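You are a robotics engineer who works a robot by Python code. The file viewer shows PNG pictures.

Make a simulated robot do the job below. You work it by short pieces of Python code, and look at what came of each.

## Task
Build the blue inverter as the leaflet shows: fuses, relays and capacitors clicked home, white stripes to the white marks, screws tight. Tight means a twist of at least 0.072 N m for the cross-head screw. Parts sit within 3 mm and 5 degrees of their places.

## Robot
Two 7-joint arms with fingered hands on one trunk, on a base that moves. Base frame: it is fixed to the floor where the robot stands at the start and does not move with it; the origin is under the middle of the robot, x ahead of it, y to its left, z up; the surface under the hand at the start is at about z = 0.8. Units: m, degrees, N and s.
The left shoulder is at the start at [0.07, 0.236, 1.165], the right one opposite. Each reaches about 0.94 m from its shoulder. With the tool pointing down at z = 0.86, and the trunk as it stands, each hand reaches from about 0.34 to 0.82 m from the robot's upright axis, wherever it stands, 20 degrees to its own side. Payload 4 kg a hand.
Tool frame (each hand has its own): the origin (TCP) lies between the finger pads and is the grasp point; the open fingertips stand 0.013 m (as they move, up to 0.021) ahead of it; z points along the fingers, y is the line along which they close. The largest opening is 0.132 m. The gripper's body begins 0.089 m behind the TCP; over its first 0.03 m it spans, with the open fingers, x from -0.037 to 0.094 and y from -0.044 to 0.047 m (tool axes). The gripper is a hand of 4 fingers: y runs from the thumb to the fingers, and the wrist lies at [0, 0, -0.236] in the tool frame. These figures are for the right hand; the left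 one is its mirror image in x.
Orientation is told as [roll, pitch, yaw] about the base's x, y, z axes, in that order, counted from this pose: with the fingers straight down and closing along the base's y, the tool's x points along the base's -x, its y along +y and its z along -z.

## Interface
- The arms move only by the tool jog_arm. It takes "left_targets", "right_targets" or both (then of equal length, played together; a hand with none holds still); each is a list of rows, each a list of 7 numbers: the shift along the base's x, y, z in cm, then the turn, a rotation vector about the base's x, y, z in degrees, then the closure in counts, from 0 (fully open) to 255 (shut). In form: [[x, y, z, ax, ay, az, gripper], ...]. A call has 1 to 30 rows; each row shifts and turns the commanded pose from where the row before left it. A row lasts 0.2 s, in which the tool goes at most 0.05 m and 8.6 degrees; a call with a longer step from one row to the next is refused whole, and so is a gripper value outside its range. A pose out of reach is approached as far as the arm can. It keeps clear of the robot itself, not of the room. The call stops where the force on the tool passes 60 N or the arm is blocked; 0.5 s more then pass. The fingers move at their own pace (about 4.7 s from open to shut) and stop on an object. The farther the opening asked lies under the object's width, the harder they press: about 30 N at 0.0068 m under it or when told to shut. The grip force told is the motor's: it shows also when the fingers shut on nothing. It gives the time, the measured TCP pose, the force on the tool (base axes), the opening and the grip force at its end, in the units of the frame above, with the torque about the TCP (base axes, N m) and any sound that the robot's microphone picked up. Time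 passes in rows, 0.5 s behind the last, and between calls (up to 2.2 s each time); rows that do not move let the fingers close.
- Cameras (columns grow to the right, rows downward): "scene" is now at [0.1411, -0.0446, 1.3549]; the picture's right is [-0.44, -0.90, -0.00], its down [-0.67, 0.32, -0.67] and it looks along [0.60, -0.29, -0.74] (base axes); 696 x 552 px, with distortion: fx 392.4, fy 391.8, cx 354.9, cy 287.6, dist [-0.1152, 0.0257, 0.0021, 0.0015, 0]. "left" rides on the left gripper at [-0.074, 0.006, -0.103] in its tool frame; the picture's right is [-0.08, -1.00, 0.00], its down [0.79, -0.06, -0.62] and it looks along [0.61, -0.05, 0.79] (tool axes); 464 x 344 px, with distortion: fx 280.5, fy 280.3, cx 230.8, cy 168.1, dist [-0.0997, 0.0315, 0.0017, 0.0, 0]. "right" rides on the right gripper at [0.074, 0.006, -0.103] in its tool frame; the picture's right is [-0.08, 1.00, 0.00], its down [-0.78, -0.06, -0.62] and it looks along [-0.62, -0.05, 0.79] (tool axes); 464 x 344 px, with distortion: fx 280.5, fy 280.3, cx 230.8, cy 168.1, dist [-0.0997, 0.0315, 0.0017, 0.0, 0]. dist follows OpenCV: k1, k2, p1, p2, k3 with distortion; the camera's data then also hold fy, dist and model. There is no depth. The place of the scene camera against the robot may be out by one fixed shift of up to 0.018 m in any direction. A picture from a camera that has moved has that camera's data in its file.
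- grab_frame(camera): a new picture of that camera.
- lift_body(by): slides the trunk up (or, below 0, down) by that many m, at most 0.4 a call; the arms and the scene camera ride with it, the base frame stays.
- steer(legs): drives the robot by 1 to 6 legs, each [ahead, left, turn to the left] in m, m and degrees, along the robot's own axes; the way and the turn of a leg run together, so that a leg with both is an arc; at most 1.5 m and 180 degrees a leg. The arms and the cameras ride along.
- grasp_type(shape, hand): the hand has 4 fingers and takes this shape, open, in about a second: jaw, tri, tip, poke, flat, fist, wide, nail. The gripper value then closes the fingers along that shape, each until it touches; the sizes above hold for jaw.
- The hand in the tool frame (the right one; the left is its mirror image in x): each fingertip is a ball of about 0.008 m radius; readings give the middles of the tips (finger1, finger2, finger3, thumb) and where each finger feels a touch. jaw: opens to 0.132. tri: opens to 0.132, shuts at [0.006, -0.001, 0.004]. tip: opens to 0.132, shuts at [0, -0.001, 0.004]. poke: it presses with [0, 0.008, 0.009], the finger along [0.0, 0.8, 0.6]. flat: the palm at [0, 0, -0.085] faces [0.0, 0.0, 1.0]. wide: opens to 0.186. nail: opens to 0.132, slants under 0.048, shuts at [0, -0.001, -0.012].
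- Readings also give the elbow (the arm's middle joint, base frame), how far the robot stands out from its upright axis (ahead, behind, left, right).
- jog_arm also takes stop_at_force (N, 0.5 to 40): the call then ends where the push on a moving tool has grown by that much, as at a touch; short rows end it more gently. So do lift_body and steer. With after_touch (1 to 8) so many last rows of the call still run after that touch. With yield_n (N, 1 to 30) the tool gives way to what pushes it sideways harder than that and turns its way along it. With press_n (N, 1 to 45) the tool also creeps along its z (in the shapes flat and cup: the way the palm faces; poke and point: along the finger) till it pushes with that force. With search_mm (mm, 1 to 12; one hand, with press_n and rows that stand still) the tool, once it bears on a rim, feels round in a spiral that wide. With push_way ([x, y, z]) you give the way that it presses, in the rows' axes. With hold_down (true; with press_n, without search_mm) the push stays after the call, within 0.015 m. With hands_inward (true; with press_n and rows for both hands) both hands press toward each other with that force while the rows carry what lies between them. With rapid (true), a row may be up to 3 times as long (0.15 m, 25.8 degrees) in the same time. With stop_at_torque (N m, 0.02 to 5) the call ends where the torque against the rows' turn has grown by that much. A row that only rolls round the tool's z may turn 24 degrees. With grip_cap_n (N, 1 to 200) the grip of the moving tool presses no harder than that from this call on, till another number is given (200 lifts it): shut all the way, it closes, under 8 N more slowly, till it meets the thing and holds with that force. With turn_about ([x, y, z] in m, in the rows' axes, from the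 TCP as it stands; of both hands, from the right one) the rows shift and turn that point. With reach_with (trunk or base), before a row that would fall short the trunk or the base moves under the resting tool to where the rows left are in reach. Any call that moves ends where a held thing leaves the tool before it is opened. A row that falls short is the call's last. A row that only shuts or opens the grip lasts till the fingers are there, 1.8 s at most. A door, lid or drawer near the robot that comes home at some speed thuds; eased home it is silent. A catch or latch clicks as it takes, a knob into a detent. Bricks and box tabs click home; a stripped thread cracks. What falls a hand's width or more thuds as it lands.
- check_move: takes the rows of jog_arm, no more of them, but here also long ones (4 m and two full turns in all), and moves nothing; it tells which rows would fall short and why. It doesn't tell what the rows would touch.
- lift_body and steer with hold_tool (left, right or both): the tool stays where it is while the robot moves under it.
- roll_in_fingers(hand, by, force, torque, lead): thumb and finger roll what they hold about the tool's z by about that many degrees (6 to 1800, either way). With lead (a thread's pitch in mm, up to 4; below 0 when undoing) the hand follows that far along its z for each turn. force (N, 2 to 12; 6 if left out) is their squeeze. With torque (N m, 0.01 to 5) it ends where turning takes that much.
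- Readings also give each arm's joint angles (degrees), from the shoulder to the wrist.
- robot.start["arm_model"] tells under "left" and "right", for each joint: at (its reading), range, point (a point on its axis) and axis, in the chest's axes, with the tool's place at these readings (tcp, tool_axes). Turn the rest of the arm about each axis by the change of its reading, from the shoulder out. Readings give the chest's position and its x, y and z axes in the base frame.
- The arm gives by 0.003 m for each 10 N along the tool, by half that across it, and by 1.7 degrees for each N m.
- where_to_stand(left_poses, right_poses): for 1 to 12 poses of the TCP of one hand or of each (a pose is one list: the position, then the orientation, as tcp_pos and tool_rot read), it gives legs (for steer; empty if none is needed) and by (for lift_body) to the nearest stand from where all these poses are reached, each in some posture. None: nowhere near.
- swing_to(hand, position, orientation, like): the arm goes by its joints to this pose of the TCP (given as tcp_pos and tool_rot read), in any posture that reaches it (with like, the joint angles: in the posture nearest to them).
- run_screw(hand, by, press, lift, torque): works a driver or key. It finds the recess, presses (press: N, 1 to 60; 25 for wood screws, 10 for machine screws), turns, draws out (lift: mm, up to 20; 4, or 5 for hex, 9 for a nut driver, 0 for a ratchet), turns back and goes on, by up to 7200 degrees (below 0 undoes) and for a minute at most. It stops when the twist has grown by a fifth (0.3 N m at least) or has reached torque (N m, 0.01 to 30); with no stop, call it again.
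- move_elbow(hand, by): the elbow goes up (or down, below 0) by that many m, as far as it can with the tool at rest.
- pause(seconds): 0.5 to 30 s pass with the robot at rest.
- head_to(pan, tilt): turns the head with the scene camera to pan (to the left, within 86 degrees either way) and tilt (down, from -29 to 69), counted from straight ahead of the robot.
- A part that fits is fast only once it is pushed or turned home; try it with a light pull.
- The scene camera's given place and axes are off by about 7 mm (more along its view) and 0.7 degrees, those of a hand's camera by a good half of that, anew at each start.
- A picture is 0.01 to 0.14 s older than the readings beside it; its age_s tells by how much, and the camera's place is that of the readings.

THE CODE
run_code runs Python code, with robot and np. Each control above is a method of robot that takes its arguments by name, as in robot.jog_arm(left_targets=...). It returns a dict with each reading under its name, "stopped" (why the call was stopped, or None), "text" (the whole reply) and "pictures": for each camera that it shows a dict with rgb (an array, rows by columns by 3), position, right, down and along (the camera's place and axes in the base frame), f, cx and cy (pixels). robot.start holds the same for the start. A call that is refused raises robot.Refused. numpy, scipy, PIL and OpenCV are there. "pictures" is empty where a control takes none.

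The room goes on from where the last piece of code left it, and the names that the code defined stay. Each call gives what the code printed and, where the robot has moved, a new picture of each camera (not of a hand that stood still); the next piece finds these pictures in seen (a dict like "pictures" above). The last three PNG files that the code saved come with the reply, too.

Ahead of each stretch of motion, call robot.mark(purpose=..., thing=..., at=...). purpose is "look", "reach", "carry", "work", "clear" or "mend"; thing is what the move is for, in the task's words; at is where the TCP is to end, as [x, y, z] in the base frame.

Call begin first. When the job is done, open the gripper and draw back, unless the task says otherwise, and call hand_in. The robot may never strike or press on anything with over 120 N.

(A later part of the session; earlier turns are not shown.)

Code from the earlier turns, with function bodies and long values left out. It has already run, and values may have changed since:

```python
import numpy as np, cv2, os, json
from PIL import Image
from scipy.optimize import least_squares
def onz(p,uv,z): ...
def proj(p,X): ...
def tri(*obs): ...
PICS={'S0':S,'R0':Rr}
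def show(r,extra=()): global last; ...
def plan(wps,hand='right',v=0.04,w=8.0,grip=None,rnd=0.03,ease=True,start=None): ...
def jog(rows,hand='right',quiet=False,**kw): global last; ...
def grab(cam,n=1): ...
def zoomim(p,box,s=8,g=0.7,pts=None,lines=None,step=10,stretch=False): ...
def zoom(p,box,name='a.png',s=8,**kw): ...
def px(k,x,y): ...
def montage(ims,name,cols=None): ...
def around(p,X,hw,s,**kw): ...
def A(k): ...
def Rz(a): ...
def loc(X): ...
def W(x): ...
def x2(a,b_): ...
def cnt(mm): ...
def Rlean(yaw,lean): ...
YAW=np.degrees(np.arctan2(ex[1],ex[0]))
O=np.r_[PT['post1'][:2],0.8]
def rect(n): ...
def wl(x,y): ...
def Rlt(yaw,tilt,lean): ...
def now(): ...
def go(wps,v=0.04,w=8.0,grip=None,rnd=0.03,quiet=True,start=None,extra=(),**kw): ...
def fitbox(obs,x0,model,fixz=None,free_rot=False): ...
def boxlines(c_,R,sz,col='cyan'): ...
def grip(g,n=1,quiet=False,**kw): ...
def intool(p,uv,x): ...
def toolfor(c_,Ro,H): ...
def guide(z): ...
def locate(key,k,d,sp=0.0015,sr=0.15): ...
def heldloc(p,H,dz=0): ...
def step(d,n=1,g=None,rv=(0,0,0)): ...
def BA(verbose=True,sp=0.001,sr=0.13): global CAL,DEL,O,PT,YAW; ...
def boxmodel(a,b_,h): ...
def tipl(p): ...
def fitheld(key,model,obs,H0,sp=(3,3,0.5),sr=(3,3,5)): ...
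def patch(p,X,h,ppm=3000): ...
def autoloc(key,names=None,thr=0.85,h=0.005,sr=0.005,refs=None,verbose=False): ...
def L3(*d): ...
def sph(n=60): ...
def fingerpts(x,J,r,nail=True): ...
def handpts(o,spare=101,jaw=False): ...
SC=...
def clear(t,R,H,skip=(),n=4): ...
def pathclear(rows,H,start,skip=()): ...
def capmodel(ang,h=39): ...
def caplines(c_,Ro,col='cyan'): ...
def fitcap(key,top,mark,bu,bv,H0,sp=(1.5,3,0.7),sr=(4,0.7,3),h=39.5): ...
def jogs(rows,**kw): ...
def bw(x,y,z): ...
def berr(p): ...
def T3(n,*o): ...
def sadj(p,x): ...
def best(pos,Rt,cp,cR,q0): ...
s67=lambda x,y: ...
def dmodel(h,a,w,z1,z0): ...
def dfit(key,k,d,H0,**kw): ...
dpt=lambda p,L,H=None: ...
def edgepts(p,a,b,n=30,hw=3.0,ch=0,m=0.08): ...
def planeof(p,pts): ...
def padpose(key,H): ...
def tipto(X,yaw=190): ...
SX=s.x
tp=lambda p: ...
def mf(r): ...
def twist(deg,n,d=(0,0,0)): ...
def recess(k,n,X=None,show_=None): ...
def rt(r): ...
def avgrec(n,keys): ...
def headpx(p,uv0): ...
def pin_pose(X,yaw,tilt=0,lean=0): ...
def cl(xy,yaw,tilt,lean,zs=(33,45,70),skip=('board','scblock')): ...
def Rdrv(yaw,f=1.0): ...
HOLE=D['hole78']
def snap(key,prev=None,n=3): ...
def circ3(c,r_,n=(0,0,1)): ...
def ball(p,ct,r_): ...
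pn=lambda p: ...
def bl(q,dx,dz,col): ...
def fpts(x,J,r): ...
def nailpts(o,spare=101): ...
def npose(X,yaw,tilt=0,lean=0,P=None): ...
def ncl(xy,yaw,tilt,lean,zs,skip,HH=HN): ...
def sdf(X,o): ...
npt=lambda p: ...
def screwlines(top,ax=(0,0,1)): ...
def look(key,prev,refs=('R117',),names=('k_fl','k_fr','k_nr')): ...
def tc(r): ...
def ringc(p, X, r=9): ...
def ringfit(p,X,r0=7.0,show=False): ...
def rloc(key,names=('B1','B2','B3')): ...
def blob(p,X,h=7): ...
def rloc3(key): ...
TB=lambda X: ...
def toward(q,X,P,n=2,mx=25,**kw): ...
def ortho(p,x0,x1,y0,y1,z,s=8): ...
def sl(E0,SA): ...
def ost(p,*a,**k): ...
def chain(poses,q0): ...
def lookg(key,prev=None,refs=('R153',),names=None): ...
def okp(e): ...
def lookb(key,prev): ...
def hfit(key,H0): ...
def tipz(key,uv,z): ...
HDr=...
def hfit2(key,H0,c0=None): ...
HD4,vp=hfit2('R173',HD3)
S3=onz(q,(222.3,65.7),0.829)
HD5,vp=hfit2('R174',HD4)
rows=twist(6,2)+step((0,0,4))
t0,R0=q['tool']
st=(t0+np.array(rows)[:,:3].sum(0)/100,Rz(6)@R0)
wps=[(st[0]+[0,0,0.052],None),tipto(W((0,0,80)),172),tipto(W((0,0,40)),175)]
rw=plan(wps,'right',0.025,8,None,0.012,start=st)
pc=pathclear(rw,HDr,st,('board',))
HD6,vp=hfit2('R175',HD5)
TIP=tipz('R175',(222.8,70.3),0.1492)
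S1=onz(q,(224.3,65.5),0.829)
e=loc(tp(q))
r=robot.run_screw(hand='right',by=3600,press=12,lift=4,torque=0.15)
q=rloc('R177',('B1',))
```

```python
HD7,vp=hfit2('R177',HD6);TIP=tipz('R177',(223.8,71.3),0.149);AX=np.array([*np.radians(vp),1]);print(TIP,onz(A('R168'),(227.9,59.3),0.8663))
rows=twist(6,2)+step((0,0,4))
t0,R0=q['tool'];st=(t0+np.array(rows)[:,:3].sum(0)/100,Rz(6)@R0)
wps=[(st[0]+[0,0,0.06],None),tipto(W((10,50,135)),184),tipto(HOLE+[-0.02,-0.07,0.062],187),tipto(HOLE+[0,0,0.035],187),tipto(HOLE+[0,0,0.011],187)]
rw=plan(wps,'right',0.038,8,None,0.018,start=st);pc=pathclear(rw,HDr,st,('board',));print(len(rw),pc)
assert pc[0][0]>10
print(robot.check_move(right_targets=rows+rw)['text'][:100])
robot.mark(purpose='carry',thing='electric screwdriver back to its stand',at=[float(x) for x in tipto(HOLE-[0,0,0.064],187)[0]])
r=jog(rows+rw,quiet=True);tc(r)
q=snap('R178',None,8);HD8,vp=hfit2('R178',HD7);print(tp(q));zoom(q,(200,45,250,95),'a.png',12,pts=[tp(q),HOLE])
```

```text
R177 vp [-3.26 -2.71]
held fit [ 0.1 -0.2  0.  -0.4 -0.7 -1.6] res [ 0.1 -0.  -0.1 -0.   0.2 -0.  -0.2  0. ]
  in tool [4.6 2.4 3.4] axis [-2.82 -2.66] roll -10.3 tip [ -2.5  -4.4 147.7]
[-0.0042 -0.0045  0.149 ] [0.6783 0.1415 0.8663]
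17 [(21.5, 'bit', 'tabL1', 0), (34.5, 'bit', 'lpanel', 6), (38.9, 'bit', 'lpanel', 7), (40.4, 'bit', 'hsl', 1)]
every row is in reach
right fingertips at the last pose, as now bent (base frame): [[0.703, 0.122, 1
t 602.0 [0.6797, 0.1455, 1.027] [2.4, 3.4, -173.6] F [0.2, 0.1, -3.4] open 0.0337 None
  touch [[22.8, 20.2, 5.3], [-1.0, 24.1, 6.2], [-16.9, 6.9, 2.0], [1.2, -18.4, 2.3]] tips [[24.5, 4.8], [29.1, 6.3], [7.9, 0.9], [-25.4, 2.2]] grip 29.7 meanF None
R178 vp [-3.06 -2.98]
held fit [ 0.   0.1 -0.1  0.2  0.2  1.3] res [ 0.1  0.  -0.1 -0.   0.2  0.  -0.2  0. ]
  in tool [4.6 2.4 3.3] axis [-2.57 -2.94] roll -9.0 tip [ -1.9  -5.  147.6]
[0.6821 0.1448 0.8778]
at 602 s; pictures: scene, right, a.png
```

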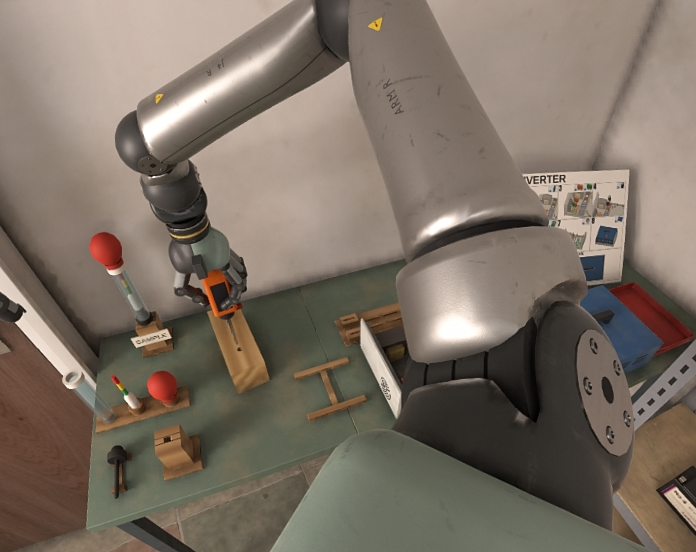

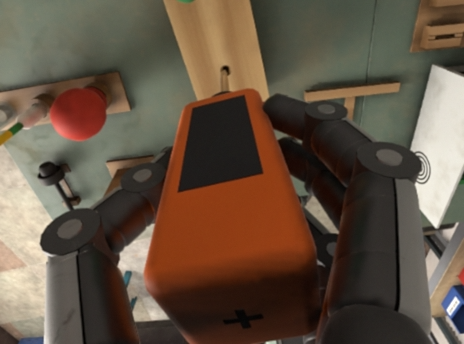

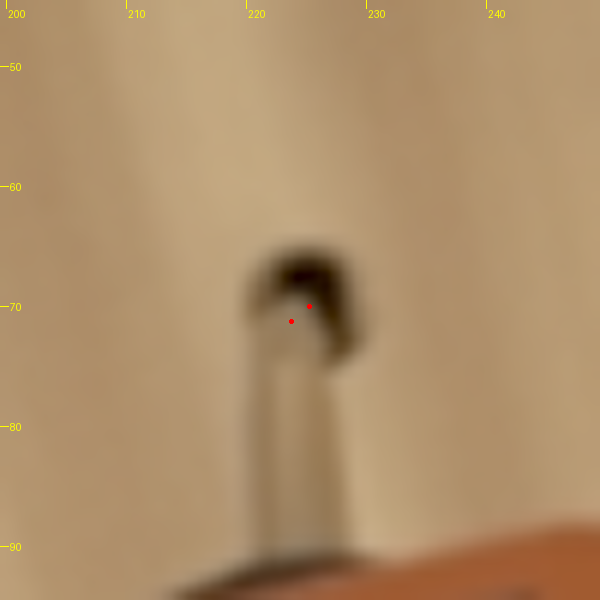

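```python
TIP=tipz('R178',(223.5,70.9),0.149);Hh_=onz(q,(224.9,70.2),0.8663);d=(Hh_-tp(q))*1000;print(d)
assert np.linalg.norm(d[:2])<4
r=jog(step((d[0],d[1],-3))+step((0,0,-20),5),quiet=True,stop_at_force=4);tc(r)
q=snap('R179','R178',6);print(tp(q));zoom(q,(200,55,250,100),'a.png',10,pts=[tp(q),Hh_])
if r['stopped'] is None and np.hypot(*r['right_force'][:2])<2.5:
    r=jog(step((0,0,-48),10)+step((0,0,-8),8),quiet=True,stop_at_force=3);tc(r);print(r['right_ft_torque'])
    q=snap('R180','R179',4);print(tp(q))
```

```text
[ -2.4558  -1.5219 -11.5493]
t 603.7 [0.6756, 0.1446, 1.0033] [2.4, 3.4, -173.6] F [0.2, -1.1, -3.7] open 0.0337 None
  touch [[21.7, 19.8, 5.2], [-1.0, 23.9, 6.1], [-16.2, 6.6, 1.6], [1.0, -18.9, 2.4]] tips [[24.5, 4.8], [29.1, 6.3], [7.9, 0.9], [-25.4, 2.2]] grip 30.8 meanF None
[0.6804 0.1427 0.854 ]
t 607.3 [0.6756, 0.1423, 0.9521] [2.6, 3.5, -173.5] F [1.1, 0.4, -4.6] open 0.0337 stopped in row 16 (right hand): the force on the tool changed by as much as was asked; the commanded pose now lies on the row's line, as far along as the tool got
  touch [[21.8, 20.4, 4.8], [-0.5, 24.1, 6.5], [-16.9, 6.8, 1.4], [0.9, -19.7, 1.7]] tips [[24.5, 4.8], [29.1, 6.3], [7.9, 0.9], [-25.4, 2.2]] grip 30.7 meanF None
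[0.04, -0.03, 0.0]
[0.6788 0.1411 0.8026]
at 607 s; pictures: scene, right, a.png
```

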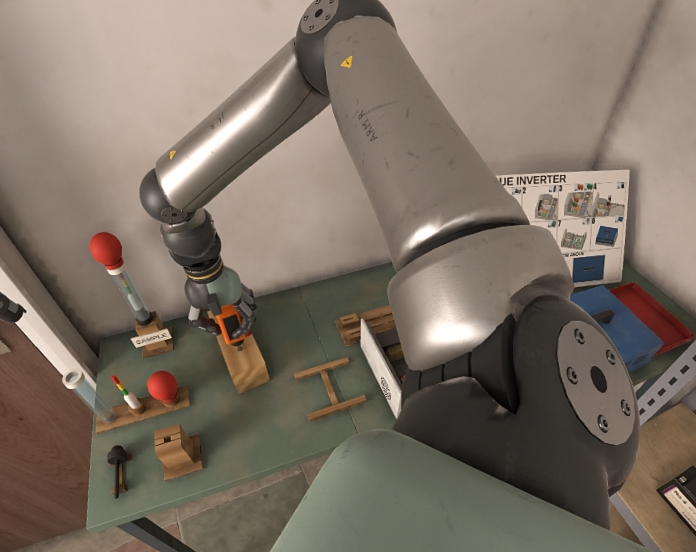

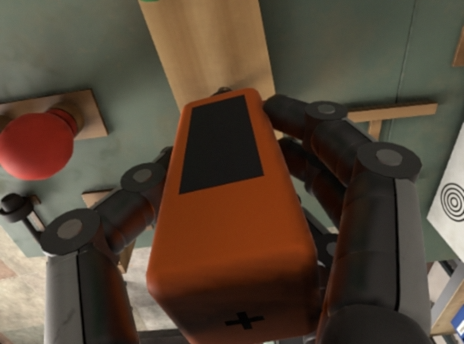

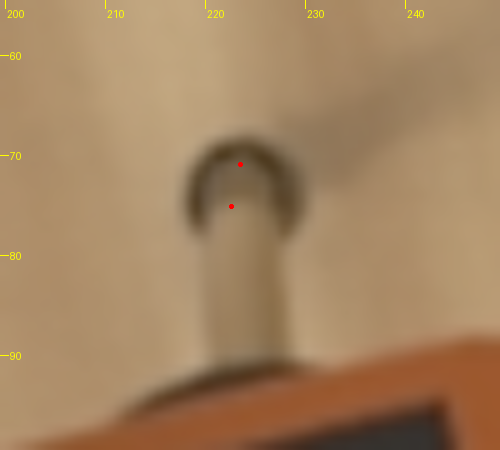

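```python
robot.mark(purpose='clear',thing='electric screwdriver in its stand',at=[0.676,0.143,1.07])
r=grip(cnt(68),1,quiet=True);tc(r)
q=snap('R181','R180',4)
PICS['S21']=grab('scene',8);zoom(PICS['S21'],(470,150,696,420),'a.png',4)
print([k for k in PICS if k.startswith('S')])
CV=np.array([0.62,-0.60,0.89]);c=[]
for k in PICS:
    if k.startswith('R'):
        try: p=A(k)
        except Exception: continue
        uv=proj(p,CV);dd=CV-p['position']
        if dd@p['along']>0.6*np.linalg.norm(dd) and 0<uv[0]<464 and 0<uv[1]<344: c.append((k,uv.round(0).tolist()))
print(c)
```

```text
t 609.0 [0.6746, 0.1441, 0.954] [2.6, 3.5, -173.5] F [0.0, -0.4, -0.7] open 0.0684 None
  touch [] tips [[42.2, 4.3], [42.1, 5.1], [41.4, 4.5], [-44.8, 3.6]] grip 0.2 meanF [0.49, 0.19, -1.23]
['S0', 'S1', 'S2', 'S3', 'S4', 'S5', 'S6', 'S7', 'S18', 'S35', 'S61', 'S67', 'S73', 'S74', 'S78', 'S79', 'S20', 'S21']
[('R0', [110.0, 186.0]), ('R23', [207.0, 339.0]), ('R26', [204.0, 327.0]), ('R79', [442.0, 229.0]), ('R80', [448.0, 235.0]), ('R89', [453.0, 240.0]), ('R90', [448.0, 233.0]), ('R100', [454.0, 238.0]), ('R101', [447.0, 231.0]), ('R102', [446.0, 242.0])]
at 609 s; pictures: scene, right, a.png
```

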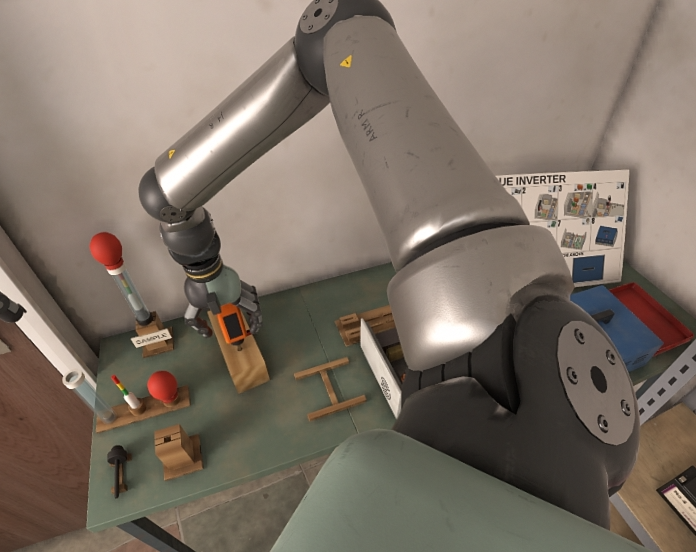

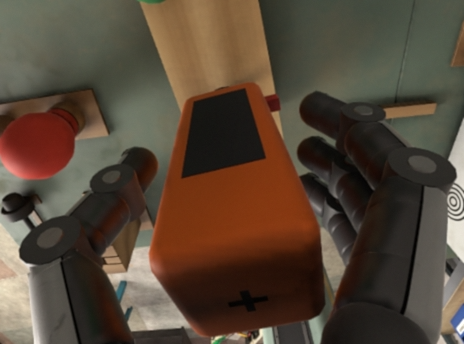

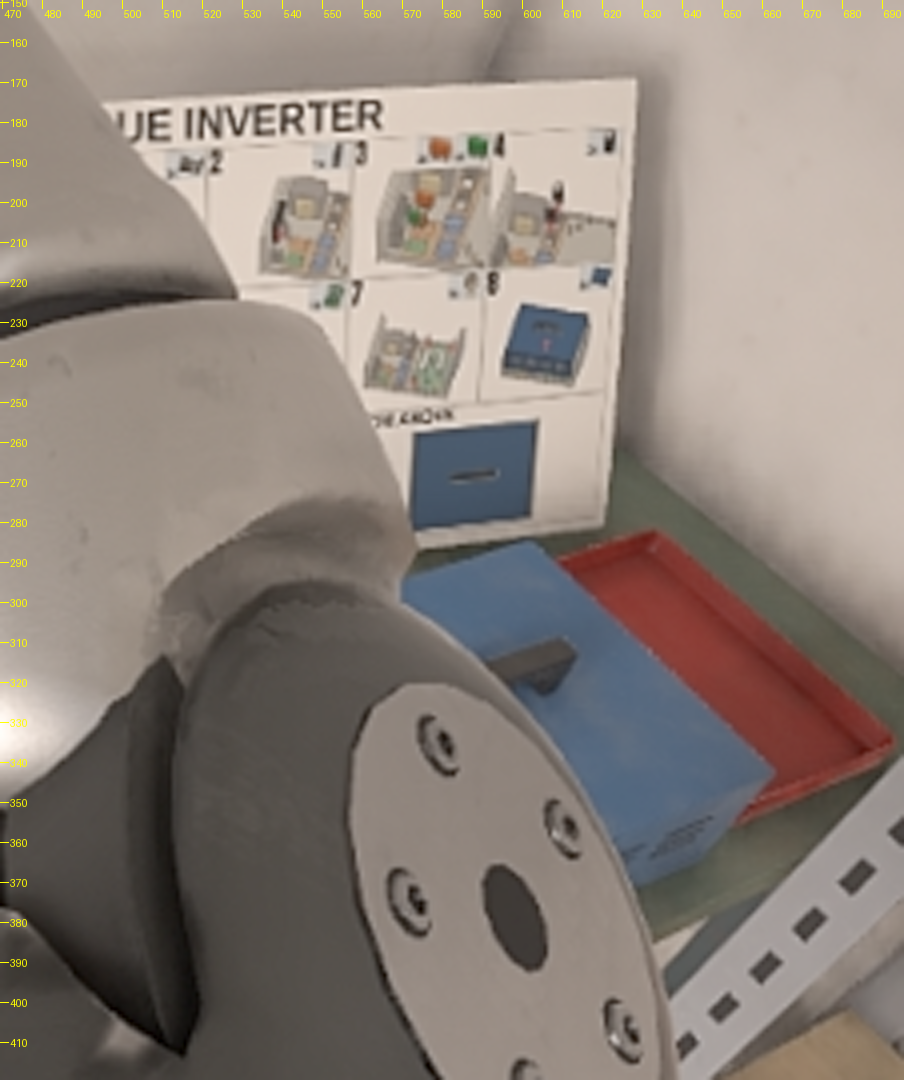

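```python
montage([zoomim(A(k),(0,0,464,344),2,step=50) for k in ('R0','R100','R173','R175')],'a.png',2)
for k,nm in (('S0','b.png'),('S1','c.png')):
    p=PICS[k];uv=proj(p,CV);print(k,p['position'],uv);zoom(p,(uv[0]-110,uv[1]-100,uv[0]+110,uv[1]+100),nm,4)
print(PICS['S21']['position'],SX)
```

```text
S0 [ 0.1411 -0.0446  1.3549] [494.8195 198.2874]
S1 [ 0.1496 -0.0432  1.3609] [432.1885 215.5871]
[0.1654 0.0156 1.5005] [-0.0048  0.005   0.0027  0.0021 -0.0014 -0.0109]
at 609 s; pictures: a.png, b.png, c.png
```

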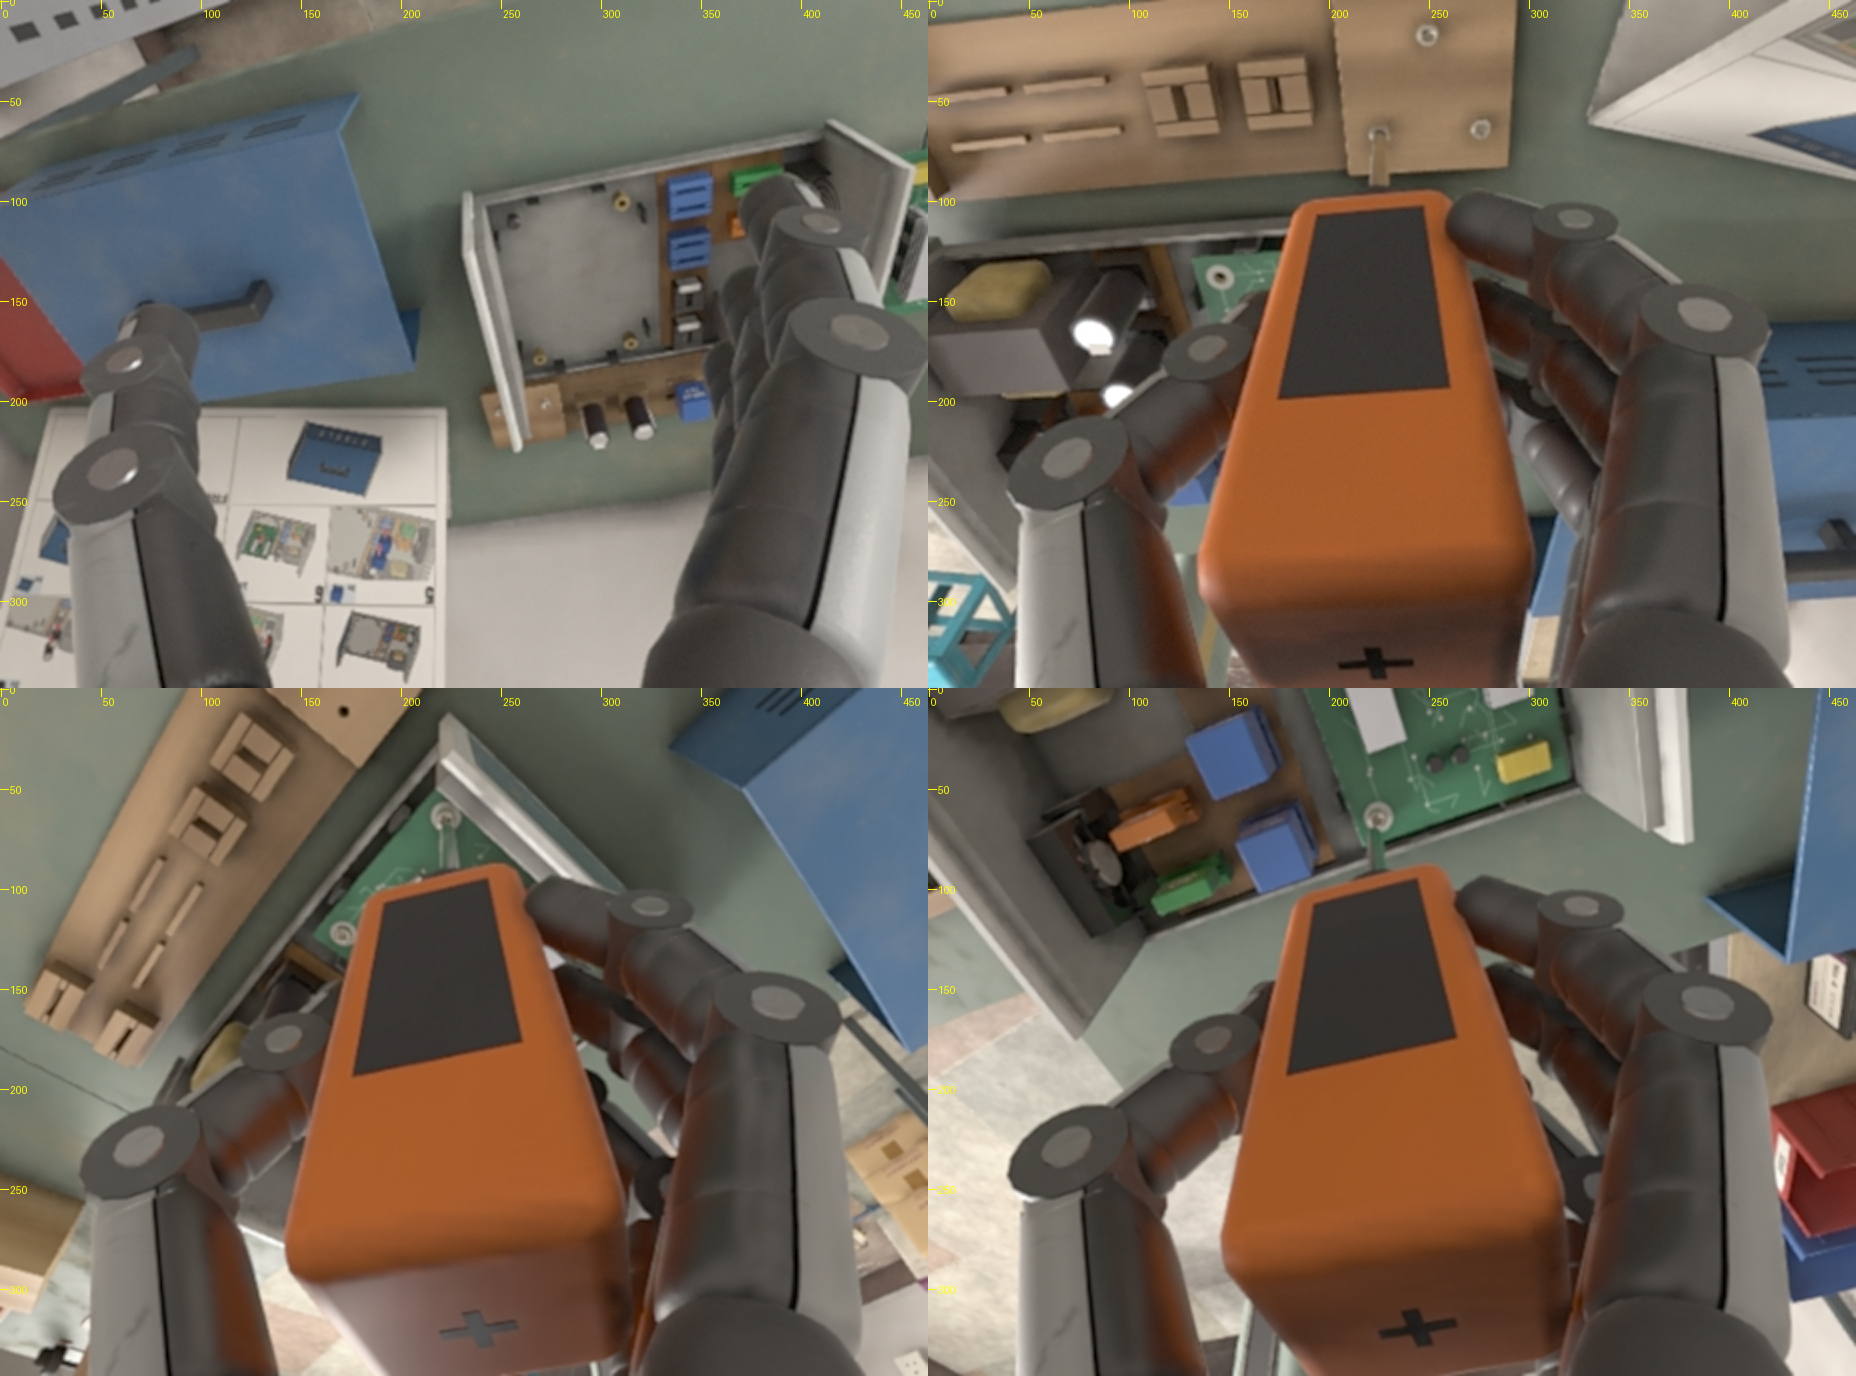

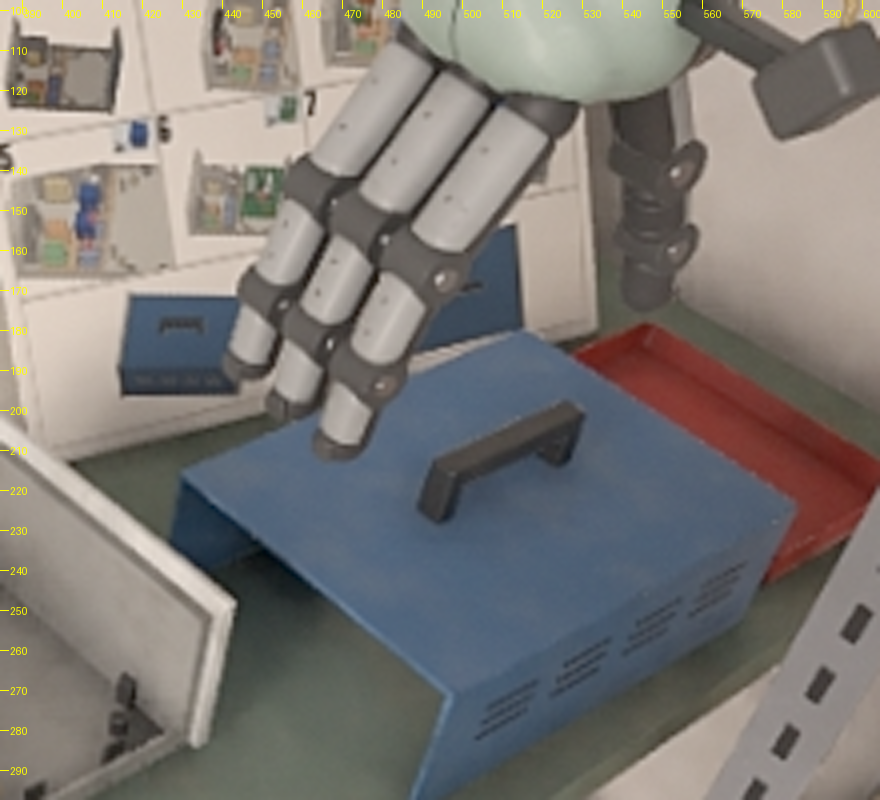

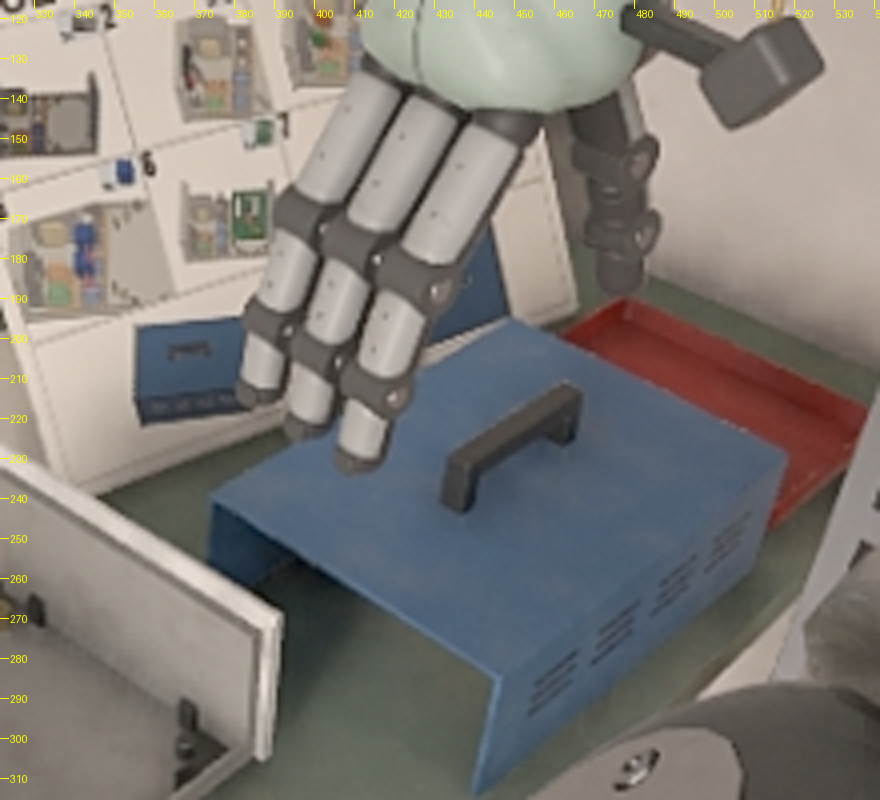

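```python
CO=dict(TNL=dict(R0=(170.3,66),R173=(453.5,181),R175=(430,137)),BNL=dict(R0=(178.7,46.3),R173=(414,142),R175=(389,105.3)),TFL=dict(R0=(207,184.3),R173=(370.8,50)),BFL=dict(R0=(209,153.7),R173=(334.5,30)))
for n,d in CO.items():
    X,e=tri(*[(A(k),uv) for k,uv in d.items()]);PT['c'+n]=X;print(n,loc(X).round(1),e)
ims=[]
for n in CO:
    ks=[]
    for k in ('R0','R173','R174','R175','R177','R100','R84','R91','R112','R124','R73','R74','R136'):
        p=A(k);uv=proj(p,PT['c'+n]);dd=PT['c'+n]-p['position']
        if dd@p['along']>0.6*np.linalg.norm(dd) and 5<uv[0]<459 and 5<uv[1]<339: ks.append(k)
    print(n,ks)
    ks=(ks+['R0']*7)[:7]
    ims+=[around(A(k),PT['c'+n],9,11,pts=[PT['c'+n]],stretch=(1,99),g=0.9,step=5) for k in ks]
montage(ims,'a.png',7)
```

```text
TNL [-111.2 -168.1   80. ] [array([-1. ,  0.3]), array([0.2, 0.8]), array([-1.3, -0.7])]
BNL [-113.4 -169.5   -0.6] [array([-0.4,  0.2]), array([0.2, 0.2]), array([-0.6, -0.1])]
TFL [  73.7 -175.4   79. ] [array([-0.,  0.]), array([-0.1,  0. ])]
BFL [  72.8 -176.2   -1.8] [array([ 0.4, -0.1]), array([ 0.7, -0.5])]
TNL ['R0', 'R173', 'R174', 'R175', 'R177', 'R100', 'R73', 'R74']
BNL ['R0', 'R173', 'R174', 'R175', 'R177', 'R100', 'R91', 'R112', 'R73', 'R74']
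TFL ['R0', 'R173', 'R174', 'R100', 'R84', 'R91', 'R112', 'R73', 'R74', 'R136']
BFL ['R0', 'R173', 'R174', 'R100', 'R84', 'R91', 'R112', 'R124', 'R73', 'R74', 'R136']
at 609 s; pictures: a.png
```

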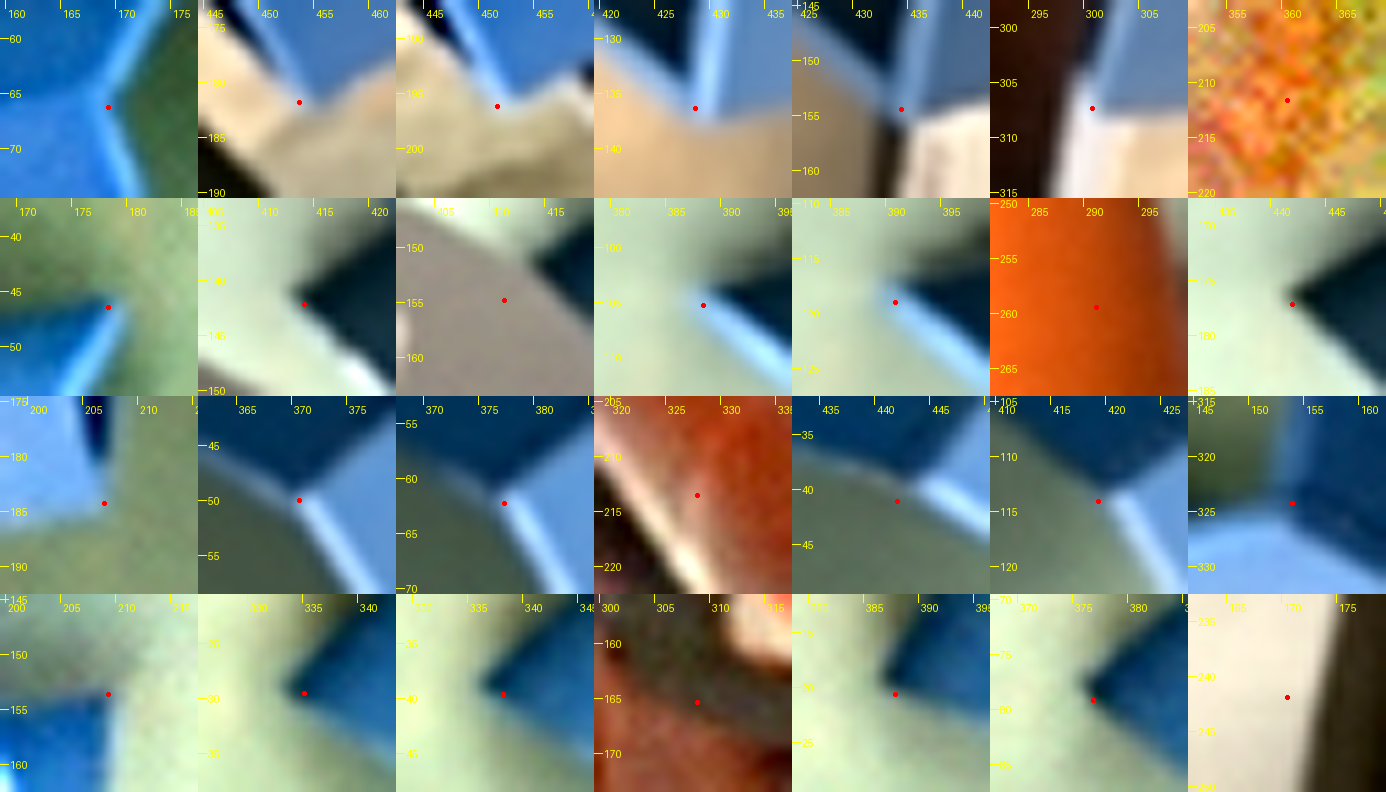

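```python
CO=dict(TNL=dict(R0=(168.2,66.3),R173=(455.6,183),R174=(452,196.8),R175=(430.4,137.8),R177=(435.3,155.6),R100=(301.6,308.2),S0=px('b',452,692),S1=px('c',501,677)),
BNL=dict(R0=(179,45.9),R175=(387.0,105.0),R177=(389.3,118.7),S1=px('c',477,795)),
TFL=dict(R0=(207.3,185.3),R173=(371.7,49.3),R174=(378.0,61.3),R84=(445,39.2),R91=(421.4,113.3),R112=(152,325.5),S0=px('b',181,471),S1=px('c',210,495)),
BFL=dict(R173=(332.7,29.2),R174=(336.4,39.9),R84=(386.4,19.6),R91=(375.3,77.6)),
TFR=dict(S0=px('b',524,330),S1=px('c',512,317),S21=(602.3,284.3)),TNR=dict(S0=px('b',798,505),S1=px('c',790,454),S21=(663.3,342)))
def cpt(n,w,l,h): return np.array([(-1 if n[1]=='N' else 1)*w/2,(1 if n[2]=='L' else -1)*l/2,0 if n[0]=='T' else -h])
keys=sorted({k for d in CO.values() for k in d})
def camk(k,x):
    if k[0]=='S': return sadj(sadj(PICS[k],SX) if k=='S21' else PICS[k],x)
    return sadj(A(k),x)
def f(x):
    o=[]
    for n,d in CO.items():
        X=W(x[:3]+Rz(x[3])@cpt(n,*x[4:7]))
        for k,uv in d.items(): i=keys.index(k);o.append((proj(camk(k,x[7+6*i:13+6*i]),X)-uv)/0.5)
    for i,k in enumerate(keys): o.append(x[7+6*i:13+6*i]/(np.r_[[0.006]*3,[0.012]*3] if k in('S0','S1') else np.r_[[0.002]*3,[0.004]*3] if k in('S21','R0') else np.r_[[0.0008]*3,[0.002]*3]))
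    return np.concatenate(o)
s=least_squares(f,np.r_[-25,-300,80,-2.2,187,257,83,np.zeros(6*len(keys))],x_scale=np.r_[np.ones(7),np.full(6*len(keys),1e-3)]);CF=s.x[:7];print(CF.round(1),np.sqrt(np.diag(np.linalg.inv(s.jac.T@s.jac)))[:7].round(1),np.abs(s.fun).max())
CAMS={k:camk(k,s.x[7+6*i:13+6*i]) for i,k in enumerate(keys)}
def boxl(c,Rm,lo_,hi_):
    V=lambda i,j,k:c+Rm@np.array([(lo_,hi_)[i][0],(lo_,hi_)[j][1],(lo_,hi_)[k][2]])/1000
    return [np.array([V(0,0,k),V(1,0,k),V(1,1,k),V(0,1,k),V(0,0,k)]) for k in(0,1)]+[np.array([V(i,j,0),V(i,j,1)]) for i in(0,1) for j in (0,1)]
def dens(L): return [np.concatenate([np.linspace(a,b_,12) for a,b_ in zip(l[:-1],l[1:])]) for l in L]
CC=W(CF[:3]);CR=Rz(YAW+CF[3]);print(CC)
ln=boxl(CC,CR,(-6,-47,0),(6,47,28))
montage([around(CAMS[k],CC+[0,0,0.015],36,8,lines=ln) for k in ('S0','S1','R0')],'a.png',3)
```

```text
[ -23.8 -300.    80.9   -2.2  186.6  255.7   83. ] [0.7 1.2 0.7 0.1 0.6 2.  0.6] 1.919800412180507
[ 0.5595 -0.5923  0.8809]
at 609 s; pictures: a.png
```

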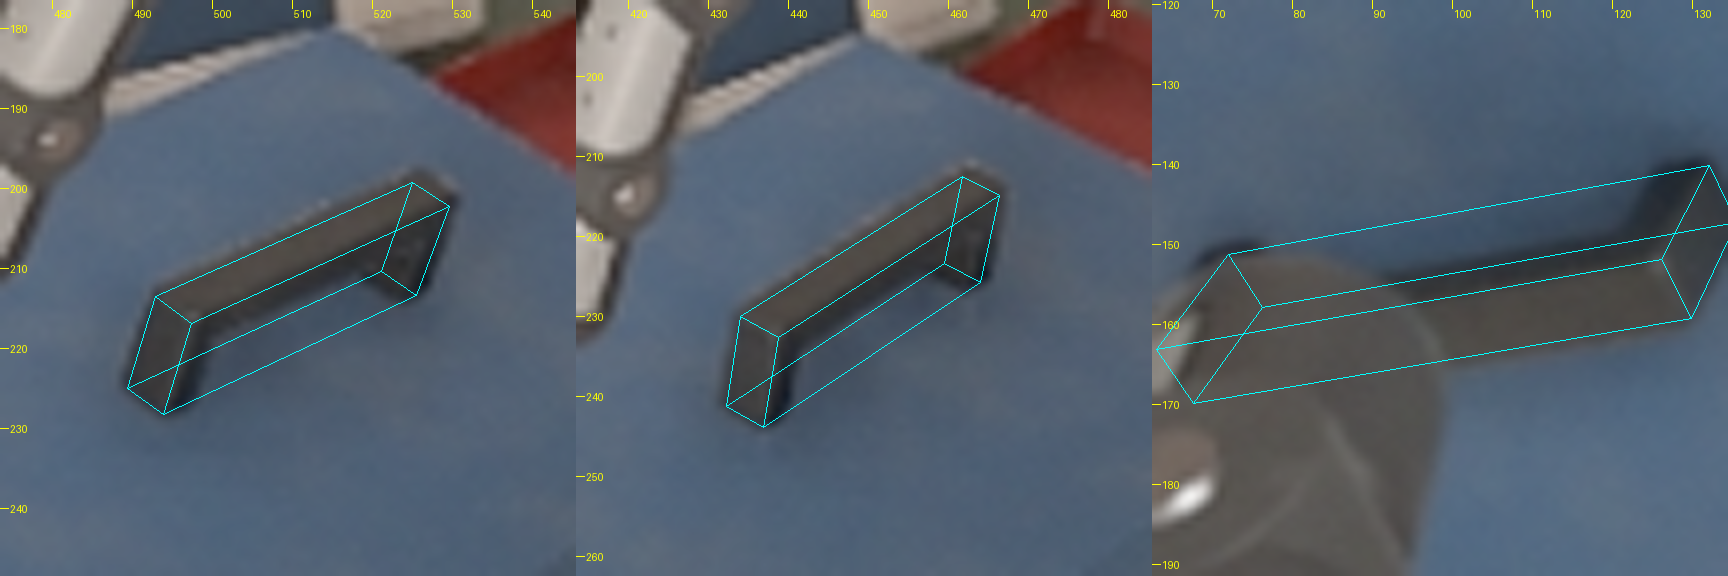

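```python
st=now();HGP=CC+[0,0,0.026]
wps=[(st[0]+[0,0,0.122],None),(W((170,310,268)),Rlt(YAW+160,0,0)),(W((52,-72,200)),Rlt(YAW+98,0,0))]
rows=plan(wps,'right',0.04,8,None,0.015,start=st);tt=st[0]+np.cumsum(np.array(rows)[:,:3],0)/100;print(len(rows),tt[:7].round(3))
r=jog(rows[:4],quiet=True) if False else None
robot.mark(purpose='reach',thing='blue cover handle',at=[float(x) for x in HGP])
r=jog(rows,quiet=True)
q=snap('R182',None,10);q=rloc('R182');zoom(q,(0,0,464,344),'a.png',3,step=20)
montage([around(q,PT[n],12,14,stretch=(1,99.8),g=1,step=5,pts=[PT[n]+[0,0,0.0038],PT[n]+[0,0,0.007]]) for n in ('B1','B2','B3')],'b.png',3)
PICS['S22']=grab('scene',8);zoom(PICS['S22'],(180,265,290,400),'c.png',5)
```

```text
18 [[0.674 0.144 0.972]
 [0.674 0.144 1.011]
 [0.674 0.144 1.05 ]
 [0.673 0.132 1.075]
 [0.669 0.093 1.072]
 [0.666 0.055 1.069]
 [0.661 0.017 1.064]]
t 612.9 [0.6024, -0.3537, 0.9979] [0.1, -0.3, 106.0] F [-0.2, -0.3, 0.4] open 0.0684 None
ring [ 0.96  1.08 22.23] r 7.22 48 rms 0.09
ring [138.     1.34  22.22] r 7.12 48 rms 0.11
ring [138.02 -80.57  22.25] r 7.21 28 rms 0.1
locate [-1.  -0.6 -1.1] [-0.02  0.04 -0.03] res [ 0.  -0.  -0.2 -0.2  0.3  0.1]
at 613 s; pictures: scene, right, a.png, b.png, c.png
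```

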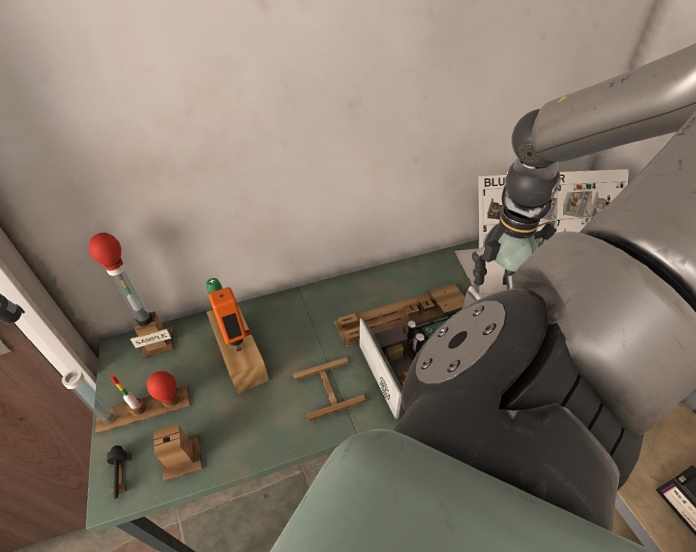

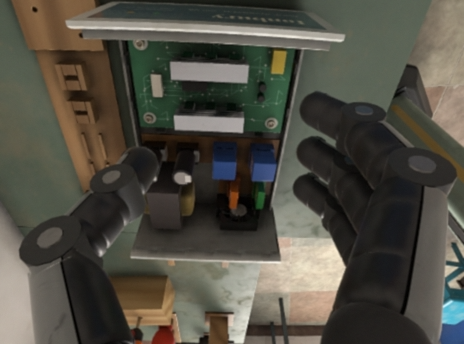

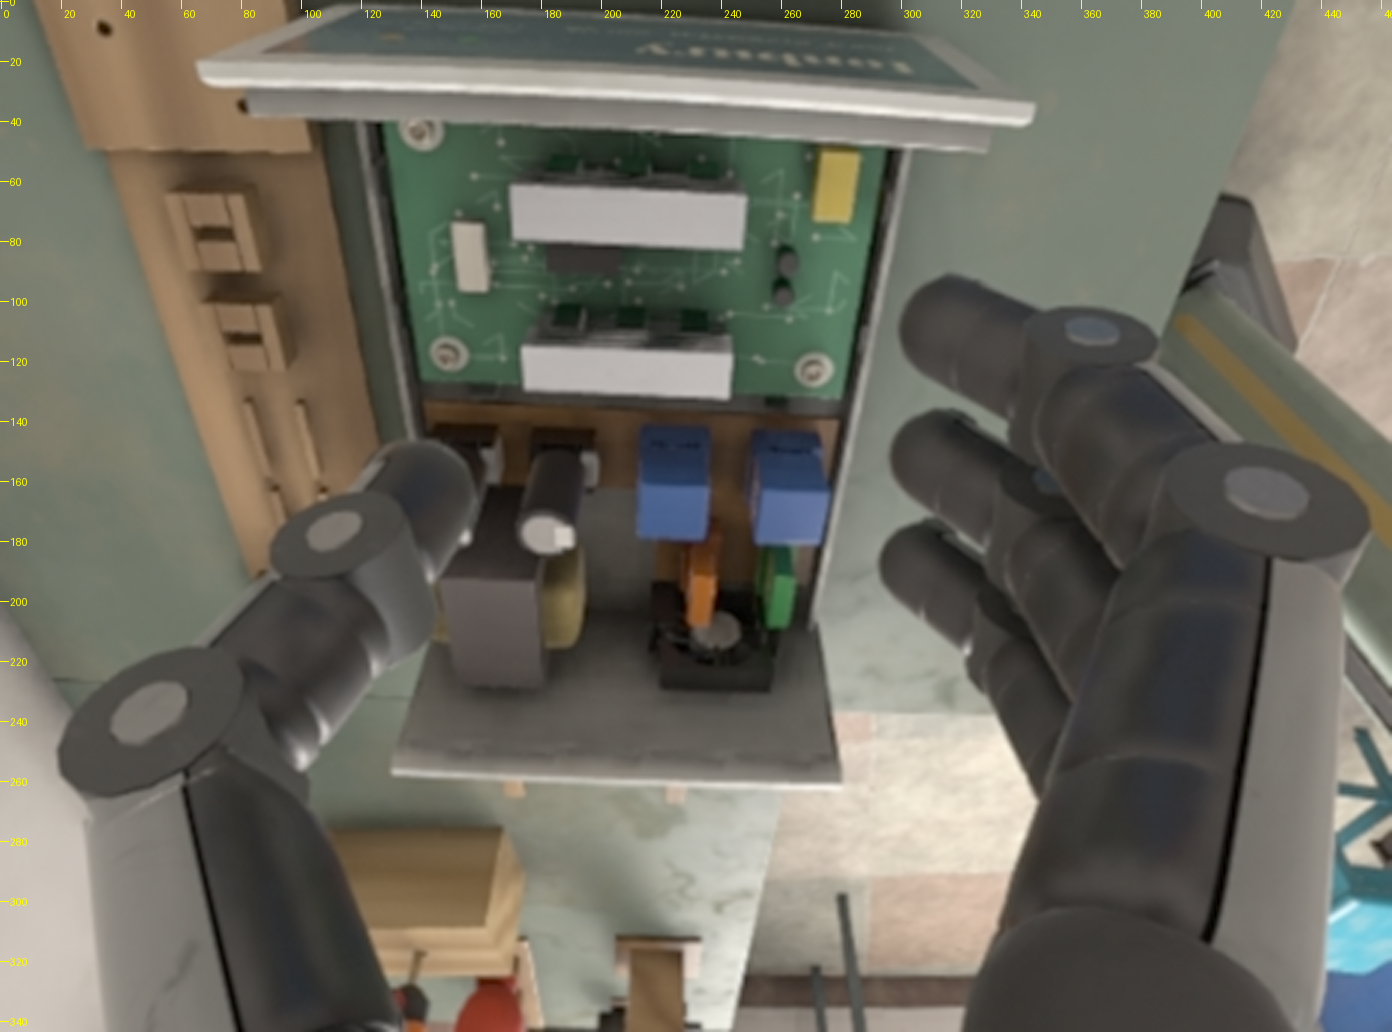

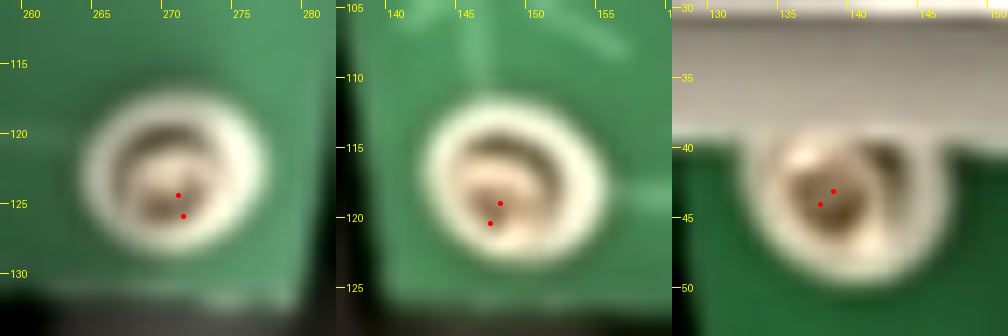

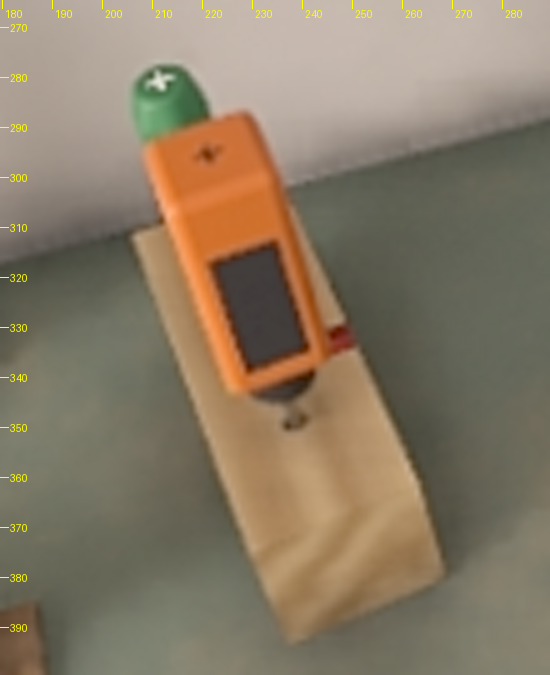

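```python
Rl=Rz(YAW);ln=[]
for n in ('relA','relB','gfuse','ofuse'):
    lo_,hi_=SC[n];ln+=boxl(O,Rl,(lo_[0],lo_[1],hi_[2]),hi_)[:1]
zoom(q,(135,130,290,240),'b.png',7,lines=ln+[circ3(W((95.7,49.2,64)),10)])
PC=dict(rif=(159.5,-101.5,88.5),rin=(-21.5,-101.5,88.5),rof=(165,-108,98.5),ron=(-27.5,-108,98.5),lif=(159.5,145.5,88.5),lin=(-21.5,145.5,88.5),lof=(165,152,98.5),lon=(-27.5,152,98.5))
VK=dict(rif=['R182','R136','R141','R137','R173','R142'],rof=['R182','R136','R141','R137','R173','R142'],rin=['R182','R175','R177','R0','R72','R71'],ron=['R182','R175','R177','R0','R72','R71'],lif=['R182','R153','R155','R0','R5','R4'],lof=['R182','R153','R155','R0','R5','R4'],lin=['R182','R175','R177','R0','R5','R4'],lon=['R182','R175','R177','R0','R5','R4'])
ims=[]
for n in PC:
    for k in VK[n][:5]:
        p=A(k);uv=proj(p,W(PC[n]))
        ims.append(around(p,W(PC[n]),12,8,pts=[W(PC[n])],stretch=(1,99),g=0.9,step=5) if (0<uv[0]<464 and 0<uv[1]<344) else Image.new('RGB',(192,192)))
montage(ims[:20],'a.png',5);montage(ims[20:],'c.png',5)
```

```text
at 613 s; pictures: b.png, a.png, c.png
```

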